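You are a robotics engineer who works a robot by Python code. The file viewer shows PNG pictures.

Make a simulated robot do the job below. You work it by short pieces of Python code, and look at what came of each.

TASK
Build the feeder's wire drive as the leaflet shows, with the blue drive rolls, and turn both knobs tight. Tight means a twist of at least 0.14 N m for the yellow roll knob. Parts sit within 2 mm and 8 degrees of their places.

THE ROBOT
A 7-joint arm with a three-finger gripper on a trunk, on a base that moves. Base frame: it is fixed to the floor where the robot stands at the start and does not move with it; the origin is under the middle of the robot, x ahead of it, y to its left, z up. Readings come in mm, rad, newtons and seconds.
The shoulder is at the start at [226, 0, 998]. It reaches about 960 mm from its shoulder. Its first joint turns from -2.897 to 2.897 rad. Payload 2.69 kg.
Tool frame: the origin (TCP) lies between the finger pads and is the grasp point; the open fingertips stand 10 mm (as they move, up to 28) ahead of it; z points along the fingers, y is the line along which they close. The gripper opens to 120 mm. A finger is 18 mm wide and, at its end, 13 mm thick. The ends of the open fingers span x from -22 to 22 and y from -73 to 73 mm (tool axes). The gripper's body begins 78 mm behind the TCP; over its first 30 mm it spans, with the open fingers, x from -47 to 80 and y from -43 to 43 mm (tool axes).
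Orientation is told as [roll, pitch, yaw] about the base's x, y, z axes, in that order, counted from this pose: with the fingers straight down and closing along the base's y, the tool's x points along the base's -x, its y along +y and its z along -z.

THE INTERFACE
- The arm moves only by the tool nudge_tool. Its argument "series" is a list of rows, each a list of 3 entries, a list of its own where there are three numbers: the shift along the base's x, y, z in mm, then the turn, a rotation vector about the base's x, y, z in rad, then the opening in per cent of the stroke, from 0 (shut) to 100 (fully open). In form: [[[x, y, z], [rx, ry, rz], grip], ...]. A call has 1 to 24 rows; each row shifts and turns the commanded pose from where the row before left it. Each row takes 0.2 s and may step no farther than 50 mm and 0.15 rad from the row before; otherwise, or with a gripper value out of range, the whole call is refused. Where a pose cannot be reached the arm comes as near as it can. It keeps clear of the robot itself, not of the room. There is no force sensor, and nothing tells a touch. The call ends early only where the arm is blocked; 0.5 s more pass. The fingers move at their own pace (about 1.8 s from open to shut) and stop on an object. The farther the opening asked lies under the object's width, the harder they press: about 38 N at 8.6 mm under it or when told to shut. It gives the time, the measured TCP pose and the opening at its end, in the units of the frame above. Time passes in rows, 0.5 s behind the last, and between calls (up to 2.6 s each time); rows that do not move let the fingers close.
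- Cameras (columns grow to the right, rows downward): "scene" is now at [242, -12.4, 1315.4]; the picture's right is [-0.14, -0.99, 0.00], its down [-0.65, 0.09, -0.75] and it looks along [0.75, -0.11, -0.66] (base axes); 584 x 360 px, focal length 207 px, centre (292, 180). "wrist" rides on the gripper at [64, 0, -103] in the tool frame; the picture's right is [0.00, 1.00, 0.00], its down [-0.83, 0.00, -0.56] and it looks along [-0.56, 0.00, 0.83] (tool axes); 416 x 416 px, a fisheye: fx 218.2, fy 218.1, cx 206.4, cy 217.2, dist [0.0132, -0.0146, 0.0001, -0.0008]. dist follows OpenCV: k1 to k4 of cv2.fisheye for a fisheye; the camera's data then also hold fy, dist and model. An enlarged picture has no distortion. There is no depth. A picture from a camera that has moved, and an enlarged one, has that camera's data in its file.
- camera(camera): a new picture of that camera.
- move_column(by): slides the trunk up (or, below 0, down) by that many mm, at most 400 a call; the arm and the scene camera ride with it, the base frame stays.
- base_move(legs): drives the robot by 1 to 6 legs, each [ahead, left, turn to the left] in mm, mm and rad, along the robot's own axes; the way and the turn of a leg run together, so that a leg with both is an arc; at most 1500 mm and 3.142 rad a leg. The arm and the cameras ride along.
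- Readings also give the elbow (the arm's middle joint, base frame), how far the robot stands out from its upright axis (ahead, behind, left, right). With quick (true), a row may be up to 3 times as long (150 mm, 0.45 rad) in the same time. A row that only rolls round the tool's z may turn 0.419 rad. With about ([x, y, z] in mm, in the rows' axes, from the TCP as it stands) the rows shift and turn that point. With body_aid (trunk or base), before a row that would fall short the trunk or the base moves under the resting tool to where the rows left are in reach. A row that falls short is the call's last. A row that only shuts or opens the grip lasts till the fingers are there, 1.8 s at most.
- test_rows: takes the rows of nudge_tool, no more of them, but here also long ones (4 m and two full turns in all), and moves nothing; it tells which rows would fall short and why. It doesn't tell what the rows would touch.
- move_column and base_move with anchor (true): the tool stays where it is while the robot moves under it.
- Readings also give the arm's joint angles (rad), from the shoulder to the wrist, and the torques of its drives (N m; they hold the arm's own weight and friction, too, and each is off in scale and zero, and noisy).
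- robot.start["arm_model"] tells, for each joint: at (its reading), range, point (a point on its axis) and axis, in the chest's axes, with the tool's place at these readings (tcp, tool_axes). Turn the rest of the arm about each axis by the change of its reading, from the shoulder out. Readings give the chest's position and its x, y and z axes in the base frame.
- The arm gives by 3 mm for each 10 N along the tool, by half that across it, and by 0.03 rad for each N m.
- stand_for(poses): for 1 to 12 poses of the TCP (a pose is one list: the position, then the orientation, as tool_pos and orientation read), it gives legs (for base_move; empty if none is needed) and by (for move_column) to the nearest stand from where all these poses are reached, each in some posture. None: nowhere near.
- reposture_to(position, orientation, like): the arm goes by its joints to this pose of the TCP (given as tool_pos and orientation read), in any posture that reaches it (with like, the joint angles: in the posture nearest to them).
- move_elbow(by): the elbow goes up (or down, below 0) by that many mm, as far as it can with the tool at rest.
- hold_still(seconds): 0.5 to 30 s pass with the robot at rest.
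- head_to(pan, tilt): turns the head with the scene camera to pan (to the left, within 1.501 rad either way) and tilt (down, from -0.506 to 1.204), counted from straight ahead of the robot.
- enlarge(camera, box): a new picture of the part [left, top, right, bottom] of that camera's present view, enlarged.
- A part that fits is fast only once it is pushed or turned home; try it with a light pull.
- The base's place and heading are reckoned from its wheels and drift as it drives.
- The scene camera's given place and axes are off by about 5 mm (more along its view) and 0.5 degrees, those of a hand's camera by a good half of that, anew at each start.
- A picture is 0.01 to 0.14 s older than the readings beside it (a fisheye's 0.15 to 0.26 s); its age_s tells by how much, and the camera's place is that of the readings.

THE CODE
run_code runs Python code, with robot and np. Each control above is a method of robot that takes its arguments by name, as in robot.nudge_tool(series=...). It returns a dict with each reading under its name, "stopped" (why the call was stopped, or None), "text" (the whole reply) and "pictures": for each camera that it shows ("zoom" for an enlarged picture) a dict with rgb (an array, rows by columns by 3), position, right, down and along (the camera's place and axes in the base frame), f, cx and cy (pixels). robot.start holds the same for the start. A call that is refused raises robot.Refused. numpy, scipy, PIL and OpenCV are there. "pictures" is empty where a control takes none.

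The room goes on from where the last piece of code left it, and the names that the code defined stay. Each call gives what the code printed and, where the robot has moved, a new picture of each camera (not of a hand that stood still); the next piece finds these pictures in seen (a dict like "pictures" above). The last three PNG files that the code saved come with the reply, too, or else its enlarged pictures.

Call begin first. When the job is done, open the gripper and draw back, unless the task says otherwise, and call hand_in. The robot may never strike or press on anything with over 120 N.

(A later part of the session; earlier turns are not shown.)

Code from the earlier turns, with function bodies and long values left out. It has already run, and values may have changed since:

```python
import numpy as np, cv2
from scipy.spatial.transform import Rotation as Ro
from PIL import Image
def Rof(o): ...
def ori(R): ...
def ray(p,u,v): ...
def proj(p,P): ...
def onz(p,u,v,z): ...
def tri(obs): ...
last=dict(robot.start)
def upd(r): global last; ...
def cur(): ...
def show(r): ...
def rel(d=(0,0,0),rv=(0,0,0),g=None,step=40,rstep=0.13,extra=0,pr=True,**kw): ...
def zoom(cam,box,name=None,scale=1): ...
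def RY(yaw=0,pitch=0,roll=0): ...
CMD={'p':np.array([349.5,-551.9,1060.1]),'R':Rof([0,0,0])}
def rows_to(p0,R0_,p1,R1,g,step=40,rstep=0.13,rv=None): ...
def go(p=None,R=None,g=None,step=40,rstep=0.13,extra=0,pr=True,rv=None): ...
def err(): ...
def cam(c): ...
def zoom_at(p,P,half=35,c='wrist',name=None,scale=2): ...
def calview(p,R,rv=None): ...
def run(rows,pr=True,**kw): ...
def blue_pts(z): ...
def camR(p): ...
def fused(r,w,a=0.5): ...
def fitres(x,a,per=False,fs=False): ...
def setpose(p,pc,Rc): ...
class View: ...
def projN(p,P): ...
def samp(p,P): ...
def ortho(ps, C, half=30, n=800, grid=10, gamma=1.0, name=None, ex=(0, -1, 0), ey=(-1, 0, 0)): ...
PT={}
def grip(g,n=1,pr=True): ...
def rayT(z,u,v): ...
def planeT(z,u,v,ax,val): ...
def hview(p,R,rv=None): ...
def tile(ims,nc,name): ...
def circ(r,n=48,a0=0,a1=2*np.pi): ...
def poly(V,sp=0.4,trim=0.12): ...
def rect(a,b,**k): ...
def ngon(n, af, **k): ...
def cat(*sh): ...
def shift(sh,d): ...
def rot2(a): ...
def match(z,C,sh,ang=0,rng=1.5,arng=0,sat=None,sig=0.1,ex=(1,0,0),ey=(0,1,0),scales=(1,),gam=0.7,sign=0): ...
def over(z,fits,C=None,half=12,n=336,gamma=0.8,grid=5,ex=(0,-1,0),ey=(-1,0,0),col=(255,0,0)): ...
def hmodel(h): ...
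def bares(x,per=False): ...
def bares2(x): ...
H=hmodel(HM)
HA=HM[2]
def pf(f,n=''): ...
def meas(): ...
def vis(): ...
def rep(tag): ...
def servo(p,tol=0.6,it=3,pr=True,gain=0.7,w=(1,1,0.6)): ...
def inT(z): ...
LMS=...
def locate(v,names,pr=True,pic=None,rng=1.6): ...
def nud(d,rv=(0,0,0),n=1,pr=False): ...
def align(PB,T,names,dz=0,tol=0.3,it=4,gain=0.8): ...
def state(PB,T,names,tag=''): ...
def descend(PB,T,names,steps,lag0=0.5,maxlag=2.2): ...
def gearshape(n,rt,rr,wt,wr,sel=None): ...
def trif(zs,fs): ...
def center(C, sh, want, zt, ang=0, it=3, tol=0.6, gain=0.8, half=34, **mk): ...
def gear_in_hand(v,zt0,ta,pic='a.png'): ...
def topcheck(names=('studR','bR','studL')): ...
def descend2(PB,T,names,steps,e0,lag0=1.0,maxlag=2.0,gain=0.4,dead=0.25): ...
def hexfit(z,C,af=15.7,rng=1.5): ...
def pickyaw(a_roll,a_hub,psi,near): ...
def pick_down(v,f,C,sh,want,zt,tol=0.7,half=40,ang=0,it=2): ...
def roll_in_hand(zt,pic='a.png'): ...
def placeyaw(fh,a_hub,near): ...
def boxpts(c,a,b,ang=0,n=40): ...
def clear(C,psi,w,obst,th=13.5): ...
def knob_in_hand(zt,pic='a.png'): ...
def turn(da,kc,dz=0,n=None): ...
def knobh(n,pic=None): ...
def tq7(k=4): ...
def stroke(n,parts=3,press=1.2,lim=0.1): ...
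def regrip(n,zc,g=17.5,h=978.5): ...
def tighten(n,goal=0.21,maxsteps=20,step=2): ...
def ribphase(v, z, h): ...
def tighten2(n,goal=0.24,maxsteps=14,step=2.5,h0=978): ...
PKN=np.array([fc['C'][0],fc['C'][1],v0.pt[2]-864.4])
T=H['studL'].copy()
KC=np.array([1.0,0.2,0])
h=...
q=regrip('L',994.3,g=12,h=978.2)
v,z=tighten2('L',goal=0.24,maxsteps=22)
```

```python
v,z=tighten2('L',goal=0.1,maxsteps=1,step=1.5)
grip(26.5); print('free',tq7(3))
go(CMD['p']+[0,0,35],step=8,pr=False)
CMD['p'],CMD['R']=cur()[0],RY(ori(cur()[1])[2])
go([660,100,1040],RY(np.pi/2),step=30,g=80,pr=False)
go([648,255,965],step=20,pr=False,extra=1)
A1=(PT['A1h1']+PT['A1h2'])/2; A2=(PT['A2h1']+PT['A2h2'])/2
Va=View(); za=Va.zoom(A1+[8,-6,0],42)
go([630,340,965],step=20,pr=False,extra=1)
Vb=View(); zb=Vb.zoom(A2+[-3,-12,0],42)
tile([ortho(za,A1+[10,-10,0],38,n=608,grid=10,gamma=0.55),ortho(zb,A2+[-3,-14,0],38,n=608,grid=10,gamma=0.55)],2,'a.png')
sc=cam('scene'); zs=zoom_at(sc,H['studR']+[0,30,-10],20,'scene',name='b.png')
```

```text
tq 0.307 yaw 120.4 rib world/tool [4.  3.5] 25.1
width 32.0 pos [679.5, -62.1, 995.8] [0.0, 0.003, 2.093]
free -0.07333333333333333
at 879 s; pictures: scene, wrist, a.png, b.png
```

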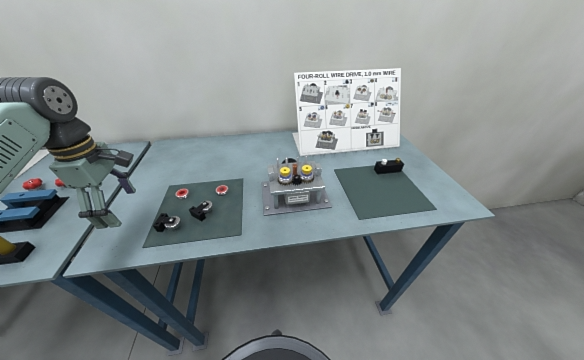

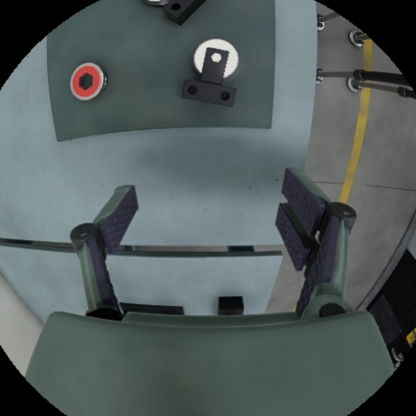

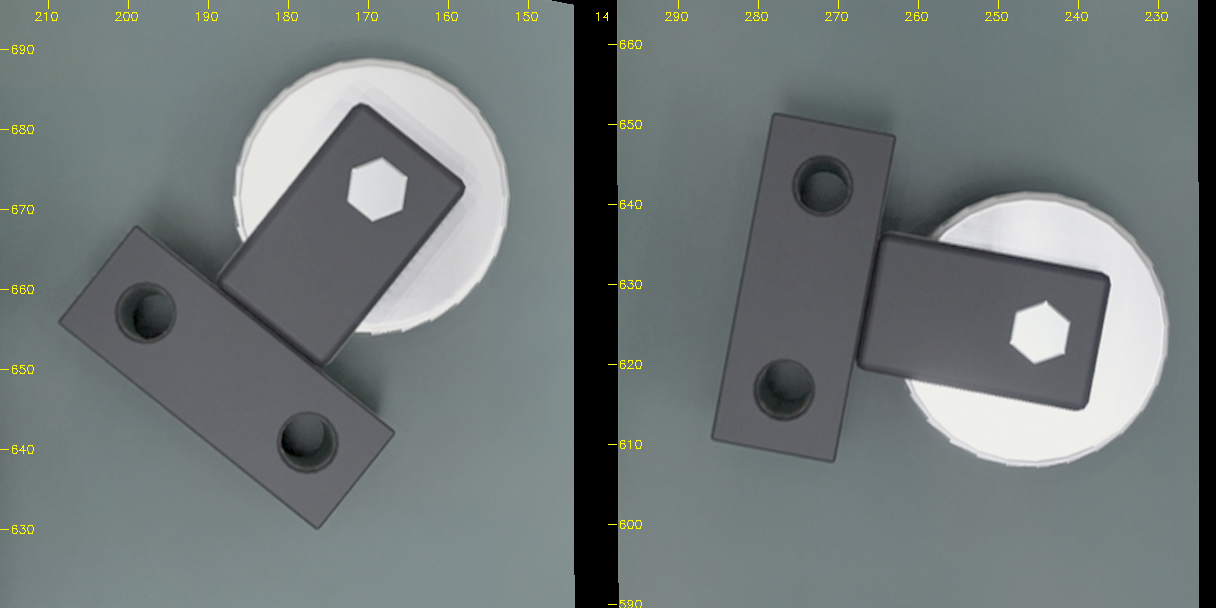

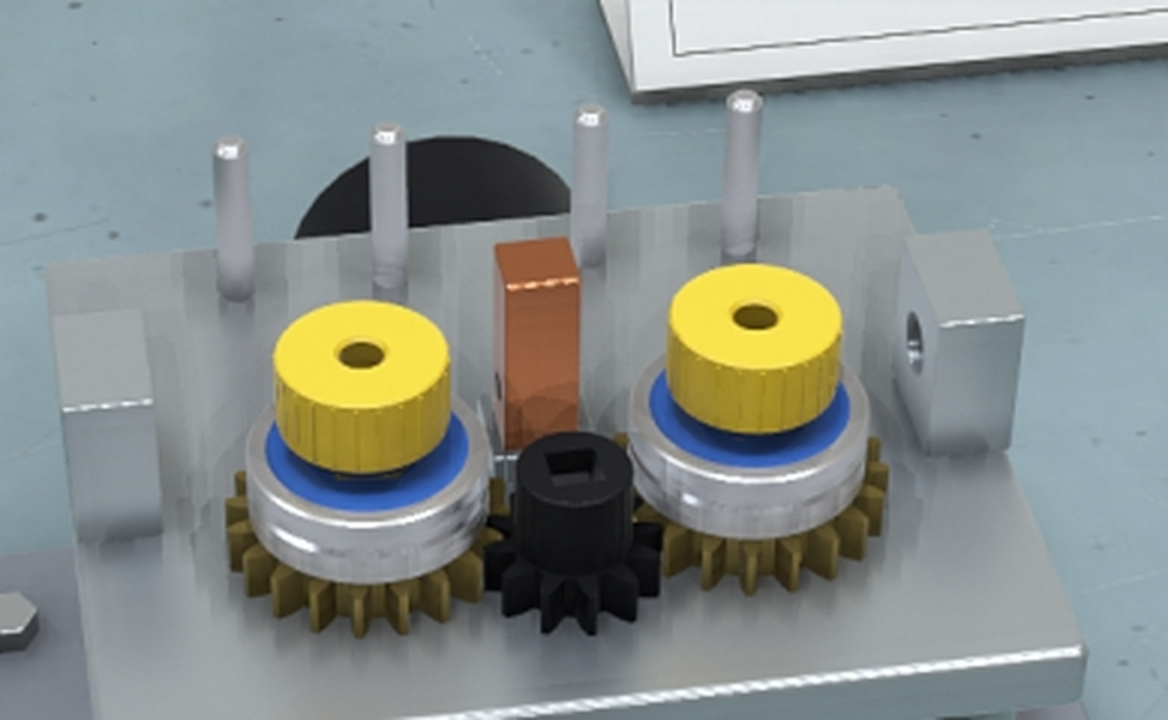

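```python
AS=cat(shift(circ(3.75,36),[0,13]),shift(circ(3.75,36),[0,-13]),rect(15.5,41.2,sp=0.8))
ARM={}
for n,z,C,a in (('A1',za,[649.0,187.7,891.5],np.radians(141.3)),('A2',zb,[629.8,274.4,891.5],np.radians(79.3))):
    f=match(z,C,AS,ang=a,arng=0.03,scales=(0.99,1,1.01),gam=0.5); pf(f,n); ARM[n]=f
go([640,260,1000],RY(np.radians(200)),step=25,g=45,pr=False)
f=ARM['A1']; psi=f['ang']+np.pi; print(np.degrees(psi))
rows=rows_to(CMD['p'],CMD['R'],[*f['C'][:2],960],RY(psi),45,step=25); print(robot.test_rows(series=rows)['text'])
go([*f['C'][:2],960],RY(psi),step=25)
go([*f['C'][:2],932],step=8,pr=False,extra=1)
v,z,f1=center(f['C'],AS,[0,0],932,ang=f['ang'],it=0,half=46,gam=0.5)
Image.fromarray(over(z,f1,half=32,n=640,gamma=0.55)).save('a.png')
```

```text
A1 C [648.68 187.56 891.5 ] ang 2.4683 (141.4 deg) s 1.000 score 2.65
A2 C [629.38 274.5  891.5 ] ang 1.3832 (79.2 deg) s 1.010 score 2.56
321.42182306517833
every row is in reach
t 886.4 pos [648.9, 186.4, 959.9] ori [0.006, 0.003, -0.677] w 54.3 stop None
  q [-1.407, 2.014, 1.395, 1.803, 1.103, 1.628, -2.915] tq [-0.84, 14.35, -9.38, -3.76, -0.05, 0.0, -0.05] elbow [316.1, 313.6, 1161.1]
  in tool [ 1.61  0.38 39.61] z 931.1 score 2.3 world [648.12 188.56 891.5 ] [ 0.003  0.004 -0.679]
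at 888 s; pictures: scene, wrist, a.png
```

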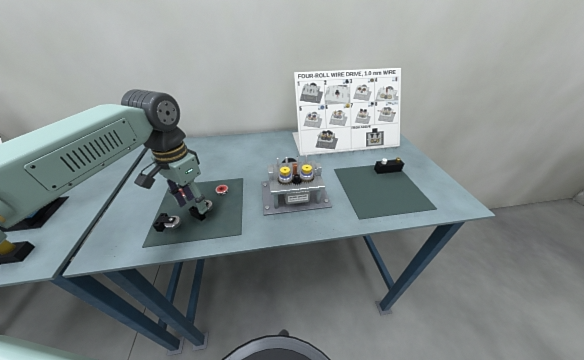

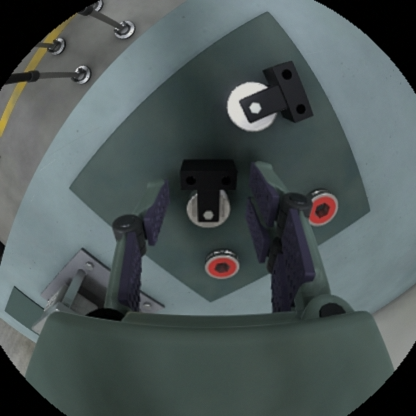

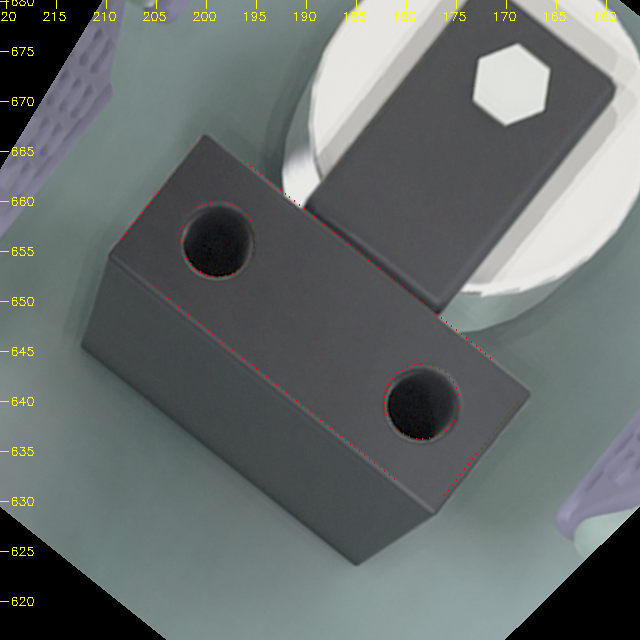

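```python
def pick_down2(v,f,C,sh,want,zt,ang,tol=0.7,half=46,it=2):
    q=v.inv(f['C']); go(CMD['p']+0.8*(v.Rt@[q[0]-want[0],q[1]-want[1],0])*[1,1,0]+[0,0,zt+0.8-v.pt[2]],step=5,pr=False)
    return center(C,sh,want,zt,tol=tol,half=half,ang=ang,it=it,gain=0.6,gam=0.5)
v,z,f1=pick_down2(v,f1,f['C'],AS,[0,0],905,f['ang'])
grip(39); grip(26)
v0=View(); print(v0.pt,ori(v0.Rt))
def arm_in_hand(zt,pic='a.png'):
    v=View(); z=inT(v.zoom(v.T([3,0,zt+8]),46))
    ft=match(z,[0,0,zt],AS,arng=0.03,rng=2,gam=0.5,scales=(0.99,1,1.01)); pf(ft,'top')
    sh=cat((np.c_[np.full(40,7.75),np.linspace(-18,18,40)],np.tile([1.,0],(40,1))),(np.c_[np.linspace(6.2,7.4,6),np.full(6,20.6)],np.tile([0,1.],(6,1))),(np.c_[np.linspace(6.2,7.4,6),np.full(6,-20.6)],np.tile([0,-1.],(6,1))))
    fb=match(z,ft['C']+[0,0,27],sh,rng=1.5,gam=0.5); pf(fb,'bottom')
    if pic: Image.fromarray(over(z,[ft,fb],C=ft['C']+[5,0,0],half=26,n=600,ex=(0,1,0),ey=(-1,0,0),gamma=0.55)).save(pic)
    return ft,fb
zt=v0.pt[2]-891.5
ft0,fb0=arm_in_hand(zt,None)
go(CMD['p']+[0,0,40],step=6,pr=False)
ft,fb=arm_in_hand(zt)
```

```text
in tool [ 0.14  0.32 14.63] z 906.13 score 2.4 world [649.22 188.5  891.5 ] [ 0.003  0.004 -0.679]
  in tool [ 0.76  0.14 12.71] z 904.21 score 2.4 world [648.06 188.18 891.5 ] [ 0.003  0.004 -0.68 ]
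  in tool [ 0.75  0.09 12.77] z 904.26 score 2.4 world [648.04 188.14 891.5 ] [ 0.003  0.004 -0.68 ]
width 47.3 pos [649.5, 188.5, 905.2] [0.002, 0.005, -0.679]
width 41.9 pos [649.5, 188.3, 905.1] [0.002, 0.005, -0.679]
[649.384 188.632 905.305] [ 0.003  0.005 -0.679]
top C [ 0.24   0.14  13.805] ang -0.0009 (-0.1 deg) s 1.000 score 2.54
bottom C [ 0.4   -0.7   40.805] ang 0.0000 (0.0 deg) s 1.000 score 2.50
top C [ 0.28   0.36  13.805] ang -0.0009 (-0.1 deg) s 0.990 score 2.44
bottom C [ 0.38  -0.74  40.805] ang 0.0000 (0.0 deg) s 1.000 score 3.15
at 897 s; pictures: scene, wrist, a.png
```

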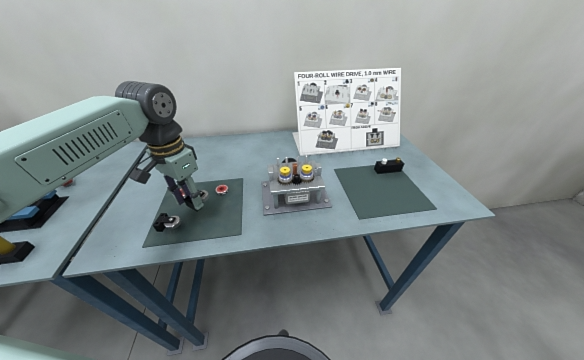

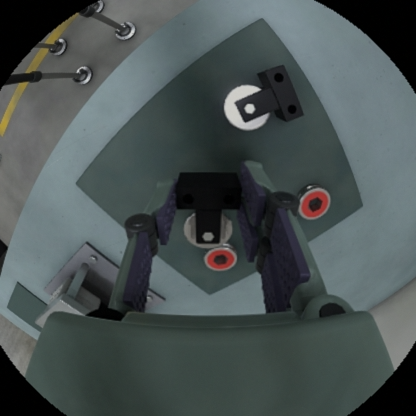

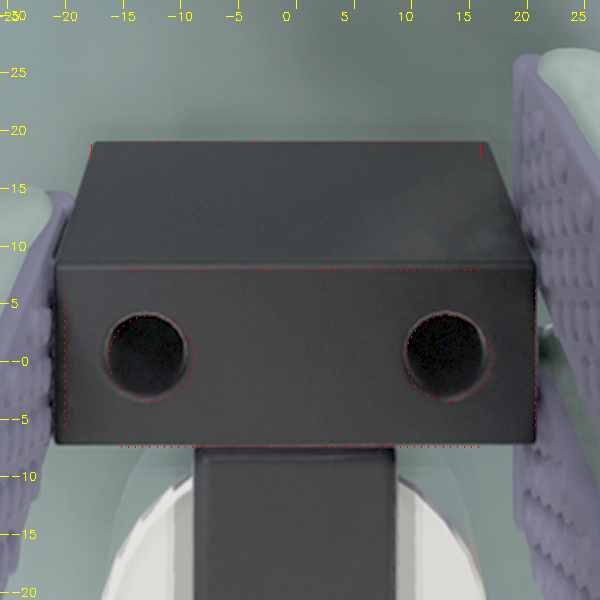

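```python
PA=np.array([0.35,-0.12,40.8]); T=(H['pin3']+H['pin4'])/2; R=RY(np.pi+HA)
go([CMD['p'][0],CMD['p'][1],1050],step=20,pr=False)
tg=T-R@PA
go([tg[0]-1,tg[1]-0.5,1050],R,step=25,pr=False)
go(tg+[-1,-0.5,22],step=7,pr=False,extra=1)
v,e=state(PA,T,[])
z=v.zoom(T,40,'a.png')
zs=[v.zoom(H['pin%d'%i],20) for i in (1,2,3,4)]
tile([over(zz,dict(C=H['pin%d'%i],sh=circ(1.45),ang=0),half=6,n=300,grid=1) for i,zz in zip((1,2,3,4),zs)],4,'b.png')
```

```text
err [-0.53 -3.16 20.19] cmd-act [-0.36  2.7   1.81] [-0.001  0.003 -3.132] w 41.9 tq [-0.82, 18.06, -10.09, -2.57, -0.13, -0.05, -0.04]
at 904 s; pictures: scene, wrist, a.png, b.png
```

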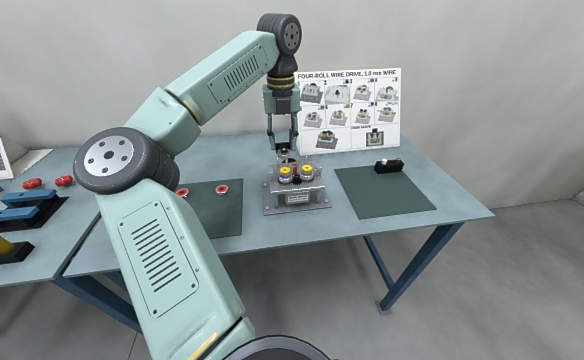

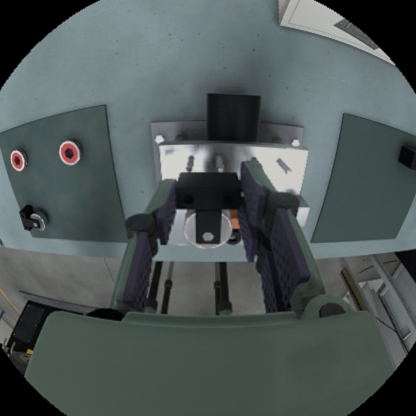

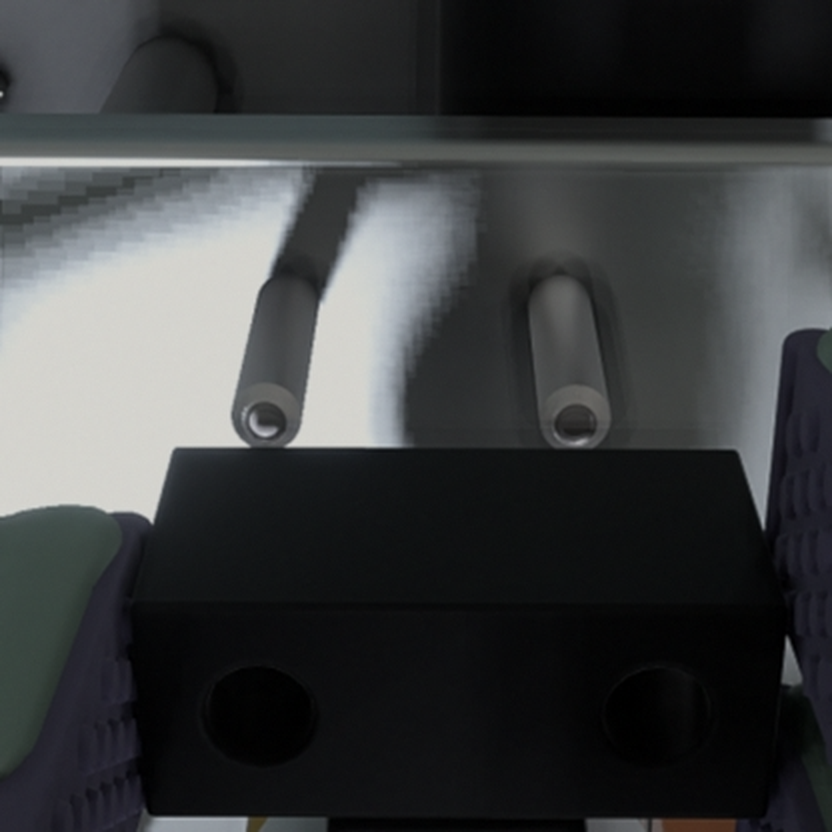

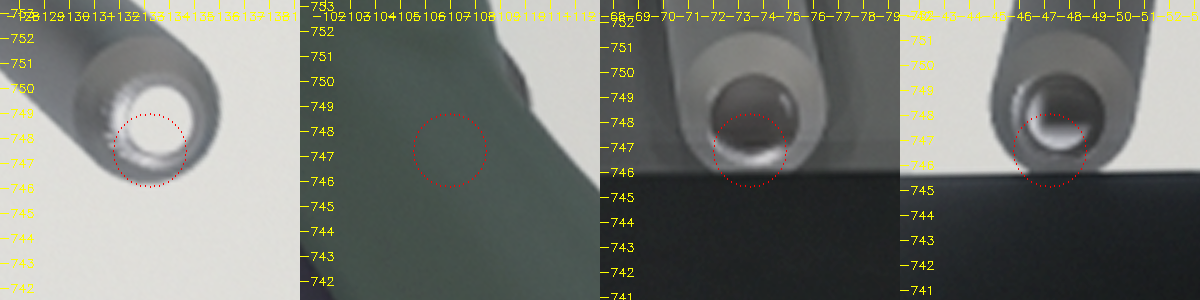

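```python
for i in (1,2,3,4):
    H['pin%d'%i]=H['pin%d'%i]+[0.35,0,0]
T=(H['pin3']+H['pin4'])/2
LMS['pin1']=(H['pin1'],circ(1.35,24),0,0.12)
for i in (3,4): LMS['pin%d'%i]=(H['pin%d'%i]-[0,0,0.3],circ(1.75,24),0,0.12)
locate(v,['pin1','pin3','pin4'],pic='b.png',rng=1.8); e=v.T(PA)-T; print(e)
nud([-e[0],-e[1],0]); v=View(); locate(v,['pin1','pin3','pin4']); e=v.T(PA)-T; print(e,CMD['p']-v.pt)
v,e=descend2(PA,T,['pin1'],[6,6,4,2.5],e,gain=0.5)
z=v.zoom(T+[4,0,0],40,'a.png')
```

```text
loc d [-0.88  0.34  0.01] [0.5 0.2 0.4] {'pin1': (0.07, 3.6), 'pin3': (0.13, 3.4), 'pin4': (0.07, 3.0)}
[-1.766 -2.795 20.201]
  loc d [-1.04 -0.01 -0.11] [-0.1  0.3 -1.2] {'pin1': (0.09, 3.5), 'pin3': (0.18, 1.9), 'pin4': (0.22, 2.1)}
[ 1.097 -0.101 21.081] [-0.579  2.441  0.92 ]
err [ 0.45  0.75 14.3 ] lag [-0.5  1.6  1.7] tq [18.36, -9.85, -2.5, -0.07, -0.04, -0.13]
err [ 0.26 -0.15  8.81] lag [-0.5  2.2  1.2] tq [18.52, -10.13, -2.16, -0.1, -0.07, -0.08]
err [-0.31  0.3   4.71] lag [-0.1  1.8  1.3] tq [18.54, -10.15, -2.47, -0.07, -0.07, -0.09]
err [-0.28  0.39  1.48] lag [0.1 1.5 2. ] tq [17.98, -10.22, -2.11, -0.15, 0.01, -0.05]
at 909 s; pictures: scene, wrist, b.png, a.png
```

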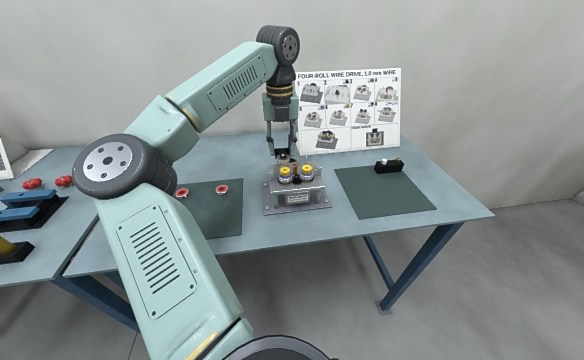

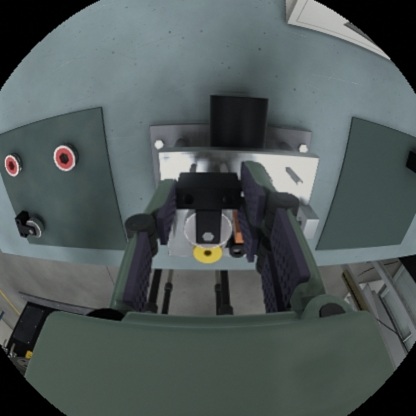

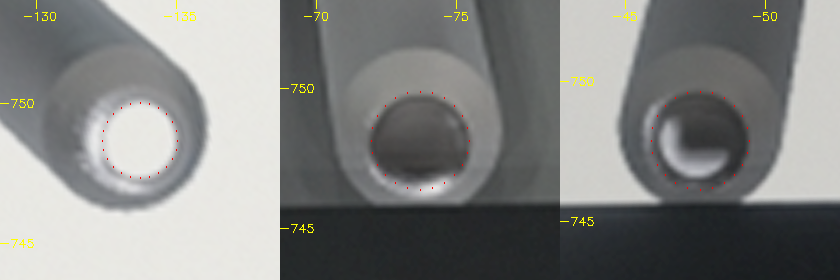

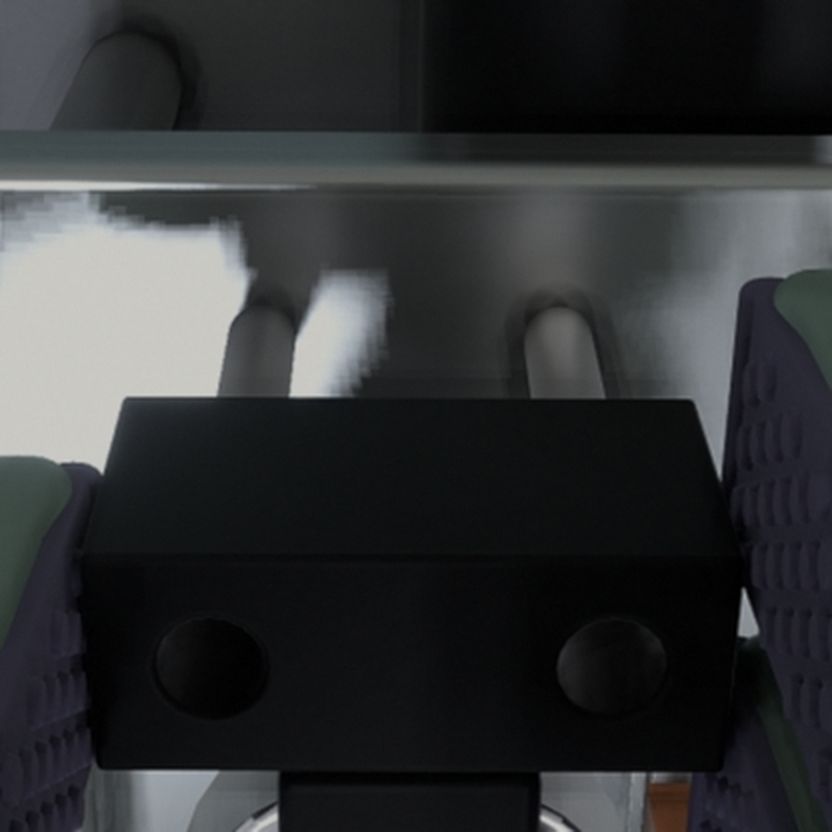

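```python
v,e=descend2(PA,T,['pin1'],[2,2,2,2,3,3,3,3,2,2,2,2,2,2,1.5,1.5,1.5],e,lag0=1.5,maxlag=2.6,gain=0.25)
z=v.zoom(v.T([0,0,20]),46,'a.png')
sc=cam('scene'); zs=zoom_at(sc,T+[-25,-10,-10],22,'scene',name='b.png')
```

```text
err [-0.02  0.58  0.32] lag [-0.1  1.3  1.2] tq [18.13, -10.07, -2.41, -0.1, -0.06, -0.1]
err [ 0.34  0.79 -1.46] lag [-0.5  0.9  1. ] tq [18.08, -10.02, -2.32, -0.12, -0.03, -0.09]
err [ 0.25  0.21 -4.93] lag [-0.4  1.3  2.4] tq [18.4, -10.18, -2.38, -0.16, -0.01, -0.06]
err [ 0.5  -0.05 -5.7 ] lag [-0.8  1.5  1.2] tq [18.28, -10.48, -2.01, -0.21, -0.16, -0.13]
err [ 0.58 -0.06 -8.34] lag [-1.   1.5  0.8] tq [17.9, -10.25, -2.33, -0.18, -0.12, -0.08]
err [  0.3   -0.36 -12.17] lag [-0.9  1.9  1.7] tq [18.36, -10.43, -2.29, -0.08, -0.11, -0.11]
err [  0.39   0.67 -15.13] lag [-1.   0.9  1.6] tq [17.98, -10.19, -2.43, 0.03, -0.1, -0.07]
err [  0.27   0.51 -17.96] lag [-1.   0.9  1.5] tq [18.59, -10.31, -2.53, -0.05, -0.16, -0.07]
err [ -0.33  -0.27 -20.5 ] lag [-0.5  1.5  2. ] tq [18.43, -10.44, -2.23, -0.11, -0.03, -0.06]
err [ -0.18  -0.23 -22.64] lag [-0.5  1.6  2.1] tq [18.01, -10.24, -2.22, -0.11, -0.05, -0.07]
err [ -0.54  -0.11 -24.31] lag [-0.1  1.5  1.8] tq [17.81, -10.41, -2.2, -0.08, -0.04, -0.07]
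err [ -0.48  -0.25 -26.82] lag [-0.1  1.7  2.3] tq [17.81, -10.51, -2.34, -0.11, -0.05, -0.04]
err [ -0.38  -0.03 -27.81] lag [0.  1.5 1.3] tq [17.75, -10.42, -2.66, -0.14, -0.01, -0.06]
err [ -0.19  -0.01 -30.08] lag [-0.1  1.5  1.6] tq [18.12, -10.41, -2.24, -0.11, -0.07, -0.11]
err [ -0.05  -0.04 -31.21] lag [-0.3  1.5  1.2] tq [17.82, -10.13, -2.43, -0.14, -0.05, -0.11]
err [  0.14   0.12 -31.  ] lag [-0.4  1.3 -0.5] tq [16.58, -8.99, -1.82, -0.19, 0.03, -0.07]
err [  0.11   0.1  -31.05] lag [-0.4  1.2 -1.9] tq [15.15, -7.32, -1.58, -0.28, 0.08, -0.1]
  blocked
at 927 s; pictures: scene, wrist, a.png, b.png
```

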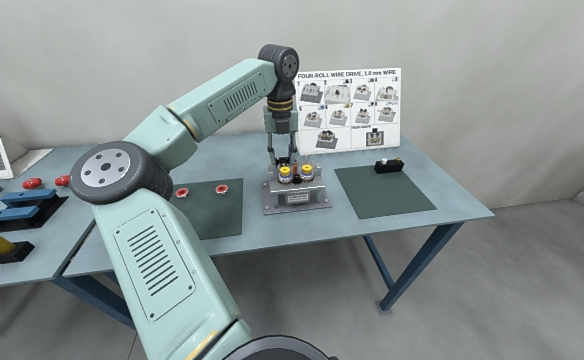

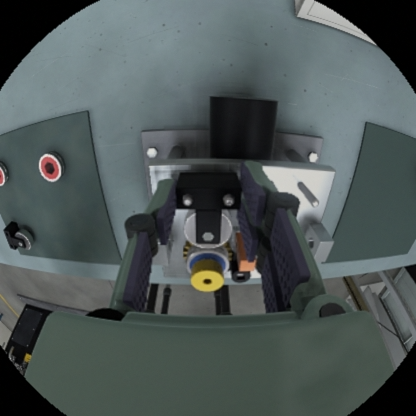

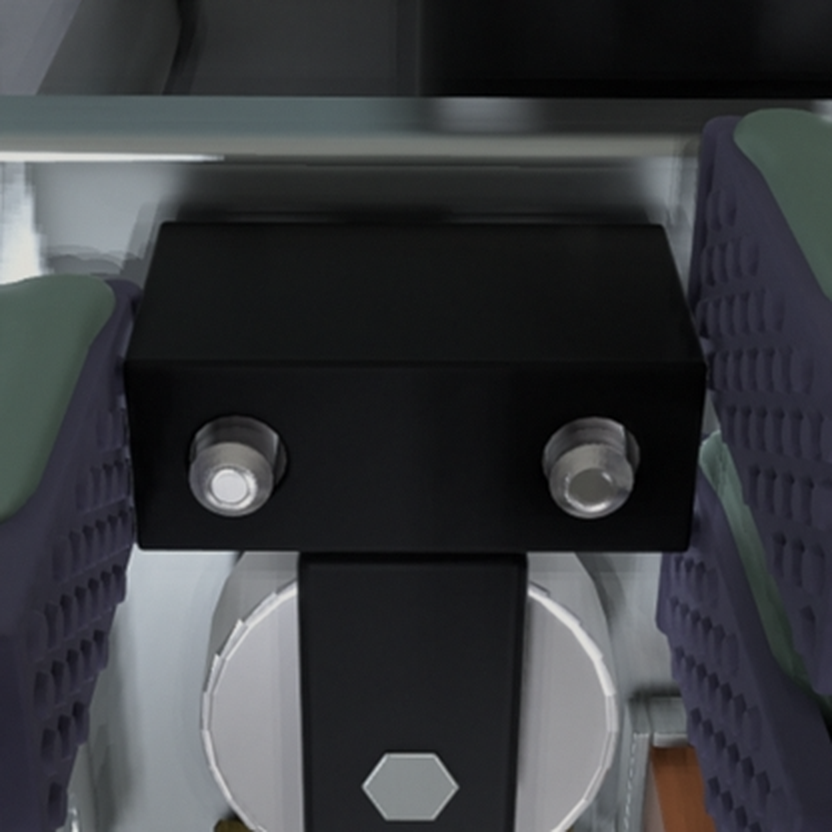

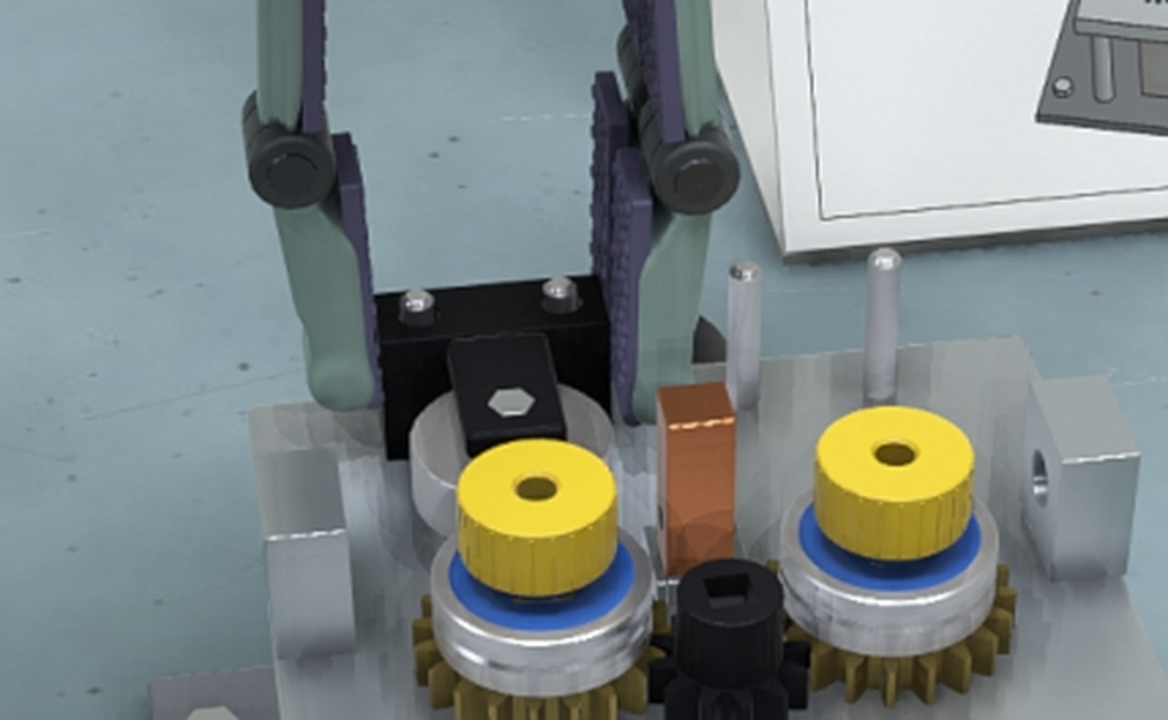

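```python
nud([0,0,-2.5],n=2); state(PA,T,['pin1'])
nud([0,0,5.5],n=2); grip(39.5)
go(CMD['p']+[0,0,40],step=7,pr=False)
go(CMD['p']+[0,0,25],step=20,g=45,pr=False)
f=ARM['A2']; psi=f['ang']+np.pi; print(np.degrees(psi))
go([*f['C'][:2],1040],RY(psi),step=30,pr=False)
go([*f['C'][:2],960],step=20,pr=False)
go([*f['C'][:2],932],step=8,pr=False,extra=1)
v,z,f1=center(f['C'],AS,[0,0],932,ang=f['ang'],it=0,half=46,gam=0.5)
Image.fromarray(over(z,f1,half=32,n=480,gamma=0.55)).save('a.png')
```

```text
err [  0.06   0.06 -31.13] cmd-act [-0.34  1.24 -4.37] [ 0.004  0.004 -3.131] w 41.9 tq [-1.35, 13.92, -5.44, -1.18, -0.08, 0.44, -0.02]
width 47.0 pos [746.1, -59.5, 981.8] [-0.002, 0.001, -3.131]
259.2499357266391
  in tool [ 2.06 -0.11 38.55] z 930.05 score 2.1 world [630.96 274.74 891.5 ] [ 0.004 -0.001 -1.767]
at 938 s; pictures: scene, wrist, a.png
```

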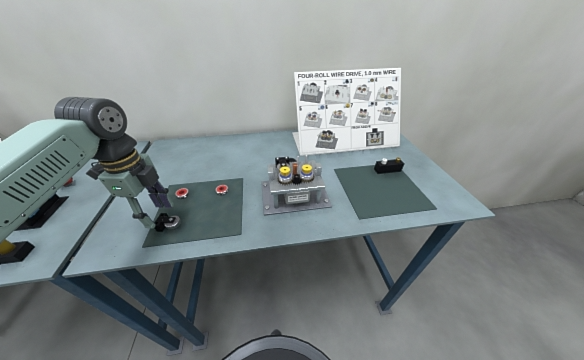

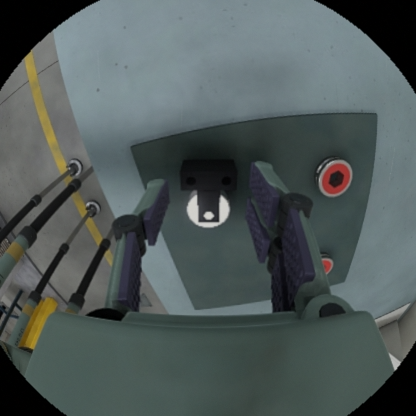

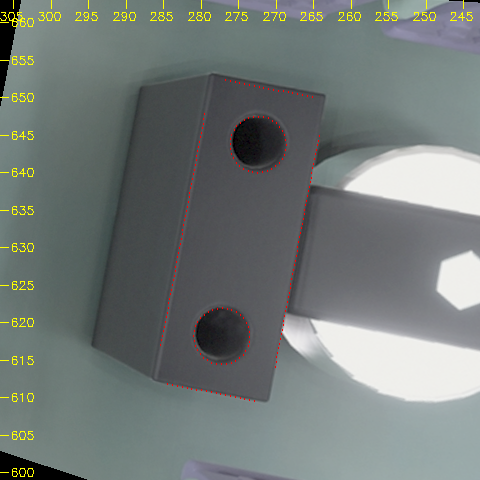

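```python
AS=cat(shift(circ(3.8,36),[0,13]),shift(circ(3.8,36),[0,-13]),rect(15.8,41.8,sp=0.8))
v,z,f1=pick_down2(v,f1,f1['C'],AS,[0,0],906.5,f['ang'])
grip(39); grip(26)
v0=View(); print(v0.pt,ori(v0.Rt))
zt=v0.pt[2]-891.5
go(CMD['p']+[0,0,40],step=6,pr=False)
ft,fb=arm_in_hand(zt,None)
assert 40<last['width']<43.5
PA=np.array([ft['C'][0],ft['C'][1]-0.1,zt+27]); T=(H['pin1']+H['pin2'])/2; R=RY(np.pi+HA+ft['ang'])
go([CMD['p'][0],CMD['p'][1],1055],step=20,pr=False)
tg=T-R@PA
go([tg[0]-0.4,tg[1]+1.5,1055],R,step=25,pr=False)
go(tg+[-0.4,1.5,24],step=7,pr=False,extra=1)
for i in (1,2): LMS['pin%d'%i]=(H['pin%d'%i]-[0,0,0.3],circ(1.75,24),0,0.12)
LMS['pin4']=(H['pin4'],circ(1.35,24),0,0.12)
v=View(); locate(v,['pin1','pin2','pin4'],pic='b.png',rng=1.8); e=v.T(PA)-T; print(e,CMD['p']-v.pt)
z=v.zoom(T,40,'a.png')
```

```text
in tool [ 0.67 -0.16 16.96] z 908.46 score 2.4 world [630.86 274.7  891.5 ] [ 0.005 -0.001 -1.768]
  in tool [-0.21  0.91 14.74] z 906.24 score 2.4 world [631.16 275.02 891.5 ] [ 0.004 -0.001 -1.767]
  in tool [-0.56 -0.08 15.2 ] z 906.7 score 2.5 world [630.7  274.52 891.5 ] [ 0.004 -0.001 -1.767]
width 46.7 pos [630.9, 274.2, 907.2] [0.006, -0.001, -1.757]
width 42.1 pos [631.1, 274.2, 907.2] [0.006, -0.001, -1.757]
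[631.397 274.224 907.004] [ 0.006 -0.001 -1.757]
top C [-0.6   -0.04  15.504] ang -0.0031 (-0.2 deg) s 0.990 score 2.46
bottom C [-0.44  -0.88  42.504] ang 0.0000 (0.0 deg) s 1.000 score 2.61
  loc d [-0.32  0.88 -0.08] [-0.1  0.2 -0.8] {'pin1': (0.02, 2.8), 'pin2': (0.62, 2.8), 'pin4': (0.19, 3.1)}
[ 0.323  0.16  22.618] [-0.604  1.129  1.38 ]
at 952 s; pictures: scene, wrist, b.png, a.png
```

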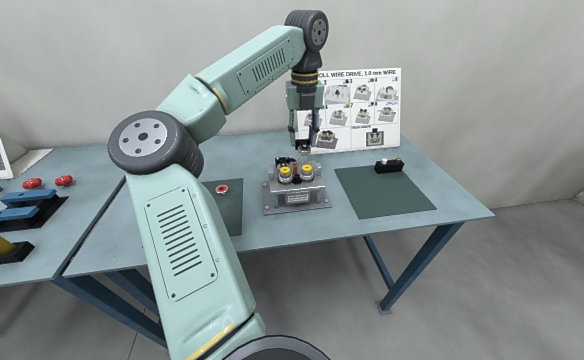

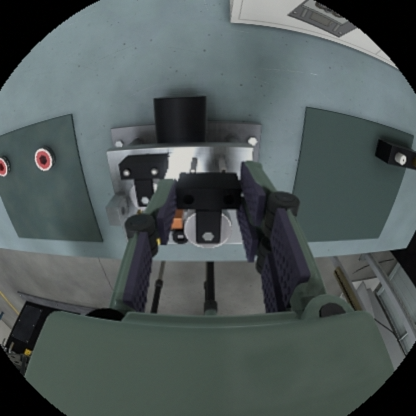

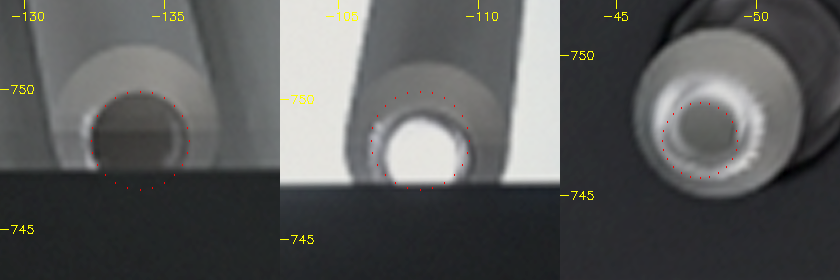

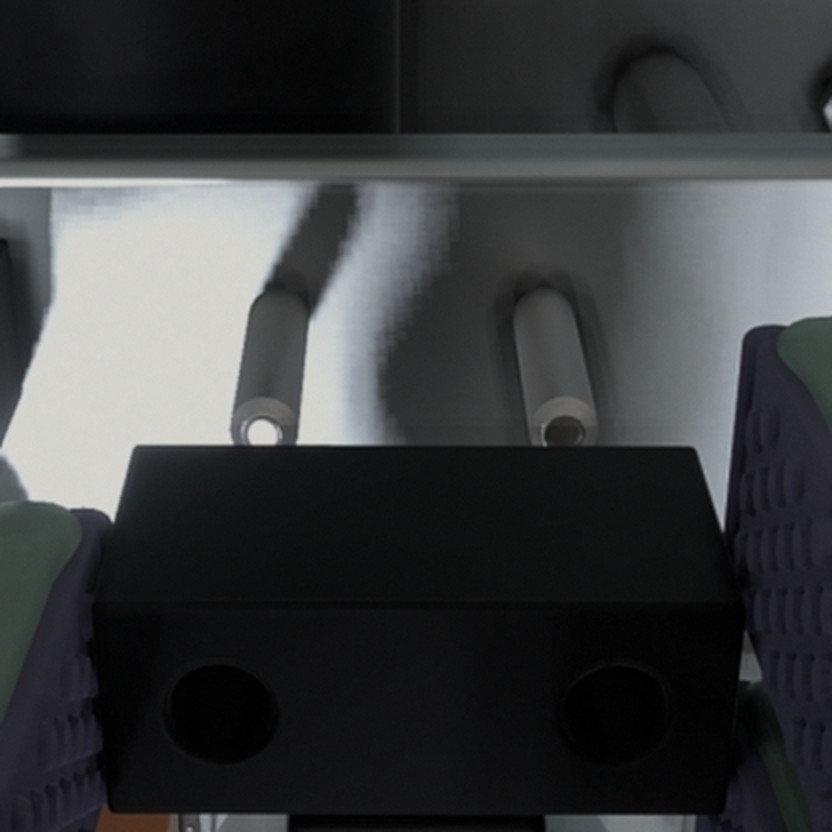

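```python
v,e=descend2(PA,T,['pin4'],[7,6,5,3,2,2,2,2,3,3,3,3,2,2,2,2,2,2,1.5,1.5,1.5,1.5],e,lag0=1.4,maxlag=2.8,gain=0.3)
z=v.zoom(v.T([0,-6,20]),50,'a.png')
```

```text
err [ 0.    0.2  15.53] lag [-0.4  1.   1.5] tq [18.49, -9.67, -2.85, -0.16, -0.08, -0.05]
err [-0.69  0.11  9.16] lag [0.2 1.1 1.8] tq [18.32, -9.66, -2.74, -0.09, -0.07, -0.08]
err [-0.54  0.06  4.69] lag [0.3 1.1 1.3] tq [18.45, -10.14, -2.88, -0.11, -0.01, -0.1]
err [ 0.17 -0.11  2.21] lag [-0.2  1.3  0.8] tq [18.25, -9.84, -2.89, -0.12, -0.07, -0.08]
err [ 0.67 -0.53  0.6 ] lag [-0.7  1.7  0.4] tq [18.25, -10.0, -2.82, -0.11, -0.03, -0.09]
err [-0.87  0.07 -2.97] lag [0.6 1.3 2. ] tq [18.17, -9.91, -2.63, -0.14, -0.04, -0.08]
err [-0.49  0.36 -5.12] lag [0.5 0.9 2.1] tq [18.32, -9.95, -2.7, -0.05, 0.06, -0.05]
err [-0.19 -0.09 -5.91] lag [0.3 1.3 0.9] tq [18.6, -10.09, -2.99, -0.08, 0.0, -0.09]
err [-0.15  0.12 -9.77] lag [0.3 1.1 1.8] tq [18.44, -10.12, -2.62, -0.02, -0.14, -0.1]
err [ -0.47   0.32 -13.27] lag [0.6 0.9 2.3] tq [18.02, -10.38, -2.9, -0.02, -0.12, -0.02]
err [ -0.09  -0.08 -15.28] lag [0.4 1.2 1.3] tq [18.28, -10.12, -2.9, 0.03, -0.12, -0.07]
err [ -0.24  -0.07 -17.95] lag [0.5 1.2 1. ] tq [18.11, -10.19, -2.95, 0.06, -0.08, -0.06]
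err [ -0.36   0.1  -20.98] lag [0.7 1.  2. ] tq [18.14, -10.2, -2.89, 0.02, -0.07, -0.1]
err [ -0.3    0.24 -22.71] lag [0.6 0.9 1.7] tq [17.93, -9.7, -3.1, 0.58, -0.39, -0.05]
err [ -0.18   0.06 -24.72] lag [0.7 1.  1.7] tq [18.17, -10.05, -2.72, 0.06, -0.14, -0.09]
err [ -0.37   0.26 -27.37] lag [1.  0.8 2.4] tq [18.4, -10.08, -2.57, -0.05, -0.12, -0.06]
err [ -0.42   0.18 -28.91] lag [1.1 0.8 1.9] tq [18.33, -10.26, -2.79, -0.01, -0.14, -0.08]
err [ -0.11  -0.2  -30.68] lag [0.9 1.1 1.7] tq [18.18, -10.41, -2.67, -0.08, -0.13, -0.06]
err [ -0.57   0.18 -32.44] lag [1.4 0.7 1.9] tq [18.22, -10.42, -2.53, -0.05, -0.18, -0.07]
err [ -0.    -0.39 -31.89] lag [ 0.8  1.3 -0.1] tq [17.16, -9.11, -1.83, -0.15, -0.04, -0.11]
err [ -0.    -0.37 -31.88] lag [ 0.8  1.4 -1.6] tq [16.06, -8.04, -1.65, -0.27, 0.03, -0.09]
  blocked
at 974 s; pictures: scene, wrist, a.png
```

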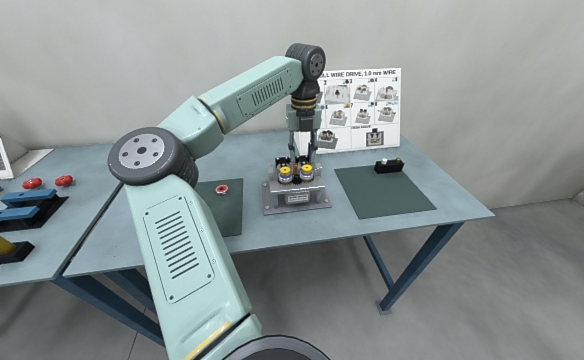

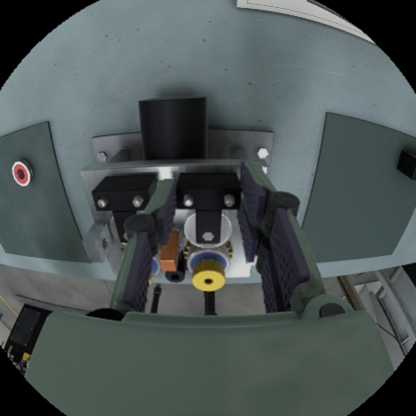

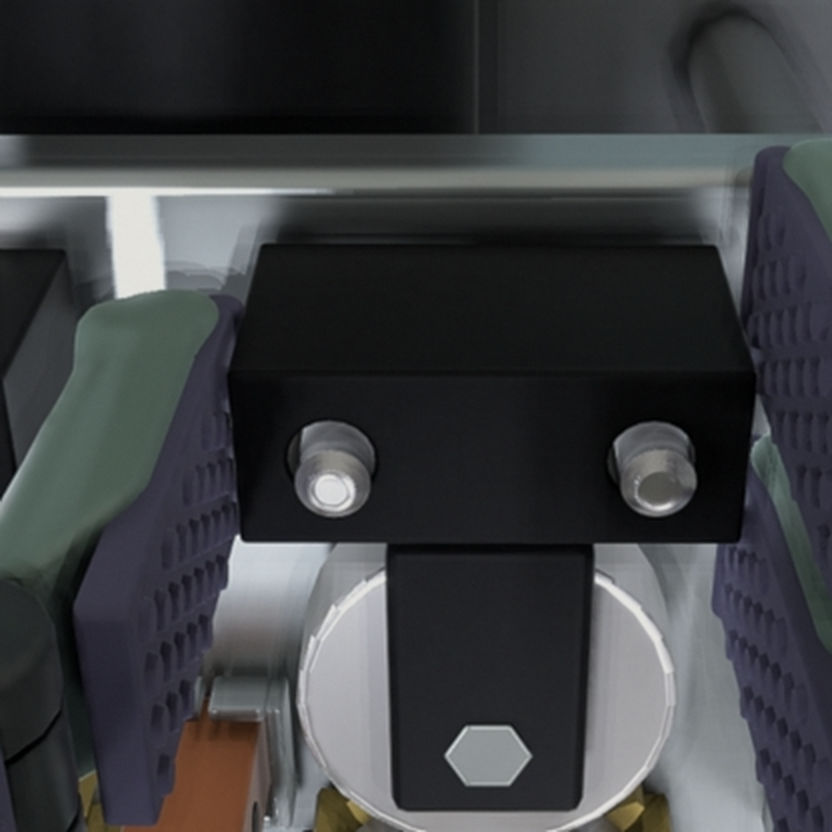

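```python
nud([0,0,3],n=2); grip(38.6)
go(CMD['p']+[0,0,42],step=6,pr=False)
go([715,-35,1040],RY(np.pi/2),step=20,g=80,pr=False,extra=2)
v=View(); z=v.zoom([705,-91,960],80)
Image.fromarray(ortho(z,[705,-91,960],72,n=864,grid=10,gamma=0.75)).save('a.png')
Rx=lambda a:Ro.from_rotvec([a,0,0]).as_matrix()
Rz=lambda a:Ro.from_rotvec([0,0,a]).as_matrix()
RL=Rz(HA)@Rx(-np.pi/2)@RY(np.pi/2); RR=Rz(HA)@Rx(np.pi/2)@RY(-np.pi/2)
print(RL,RR,ori(RL),ori(RR))
def rv(Ra,Rb): return list(map(float,Ro.from_matrix(Rb@Ra.T).as_rotvec()))
p0=CMD['p']
print(robot.test_rows(series=[[list(map(float,np.array([697,80,1060])-p0)),[0,0,0],80],[[0,0,0],rv(CMD['R'],RL),80],[[0,0,-105],[0,0,0],80],[[0,-70,0],[0,0,0],80]])['text'])
print(robot.test_rows(series=[[list(map(float,np.array([699,-260,1060])-p0)),[0,0,1.57],80],[[0,0,0],[0,0,1.57],80],[[0,0,0],rv(RY(-np.pi/2),RR),80],[[0,0,-105],[0,0,0],80],[[0,70,0],[0,0,0],80]])['text'])
```

```text
width 46.5 pos [749.2, -119.4, 981.8] [0.004, -0.001, -3.135]
solution.py:74: UserWarning: Gimbal lock detected. Setting third angle to zero since it is not possible to uniquely determine all angles.
[[-0.    -1.     0.011]
 [-0.    -0.011 -1.   ]
 [ 1.    -0.    -0.   ]] [[-0.     1.    -0.011]
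 [ 0.     0.011  1.   ]
 [ 1.     0.    -0.   ]] [-1.582  1.571  0.   ] [1.56  1.571 0.   ]
every row is in reach
would fall short: row 3, 4, 5 (row 3: joint 2, 6 at its end (1 is at the shoulder); short by 2.0 mm and 1.292 rad; another posture of the arm reaches the last pose; with body_aid the robot looks for a place from which the rows are in reach)
at 981 s; pictures: scene, wrist, a.png
```

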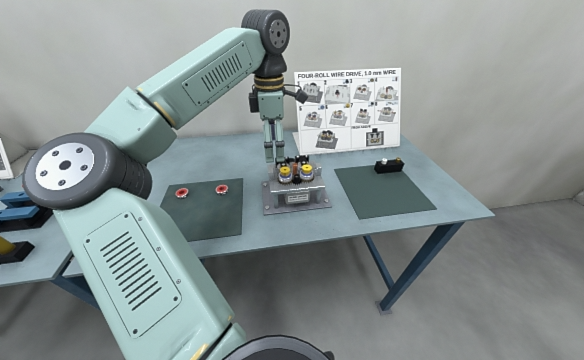

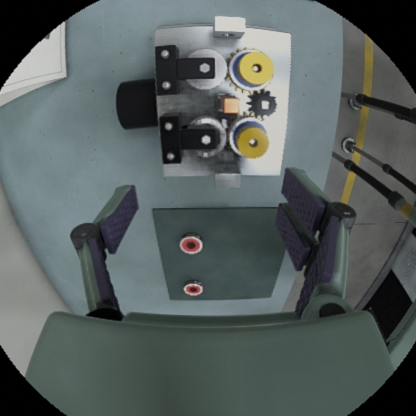

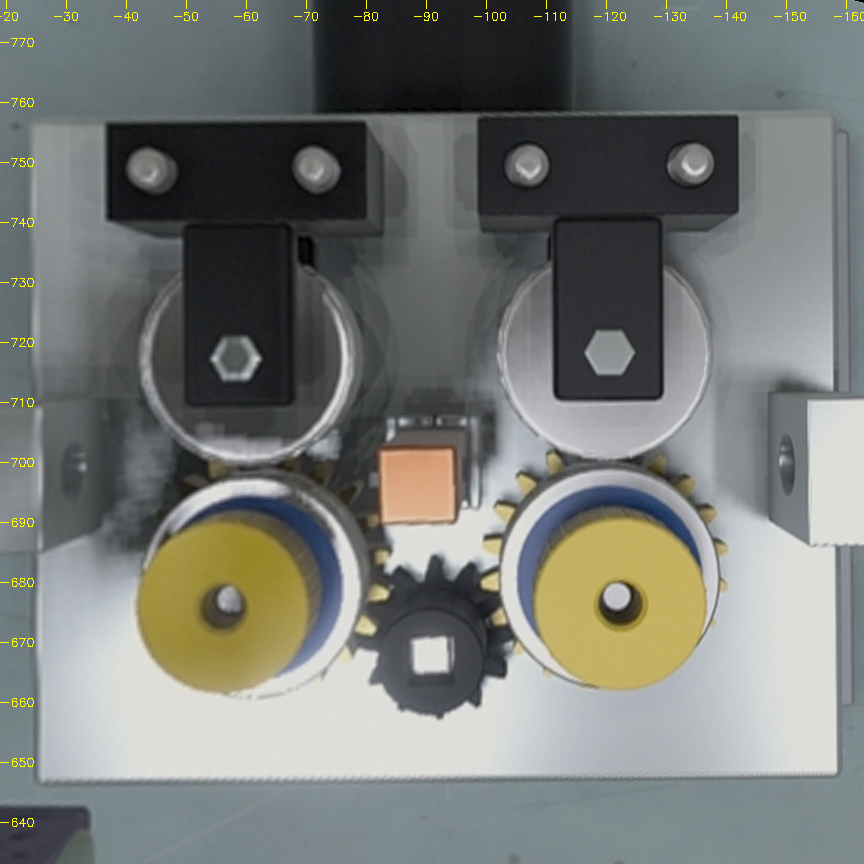

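```python
import warnings; warnings.filterwarnings('ignore')
go([760,-330,1040],step=30,pr=False)
go([765,-365,990],step=15,pr=False,extra=1)
TW=np.array([770,-411,912.]);TB=np.array([770,-456,912.])
Va=View(); za=Va.zoom((TW+TB)/2,62)
go([765,-440,990],step=15,pr=False,extra=1)
Vb=View(); zb=Vb.zoom((TW+TB)/2,52)
tile([ortho(z,(TW+TB)/2,50,n=600,grid=10,gamma=0.6) for z in (za,zb)],2,'a.png')
```

```text
!! None ['out of reach, approached as far as the arm can: row 5 (row 5: the arm is stretched; short by 14.0 mm and 0.0 rad)']
t 986.6 pos [766.1, -427.1, 987.4] ori [0.001, -0.001, 1.564] w 96.0 stop None
  q [0.55, 1.897, 1.653, 0.227, 1.414, 1.873, 0.791] tq [-0.89, 25.58, -2.71, -0.97, -0.08, -0.08, -0.14] elbow [498.9, -209.5, 1112.1]
at 987 s; pictures: scene, wrist, a.png
```

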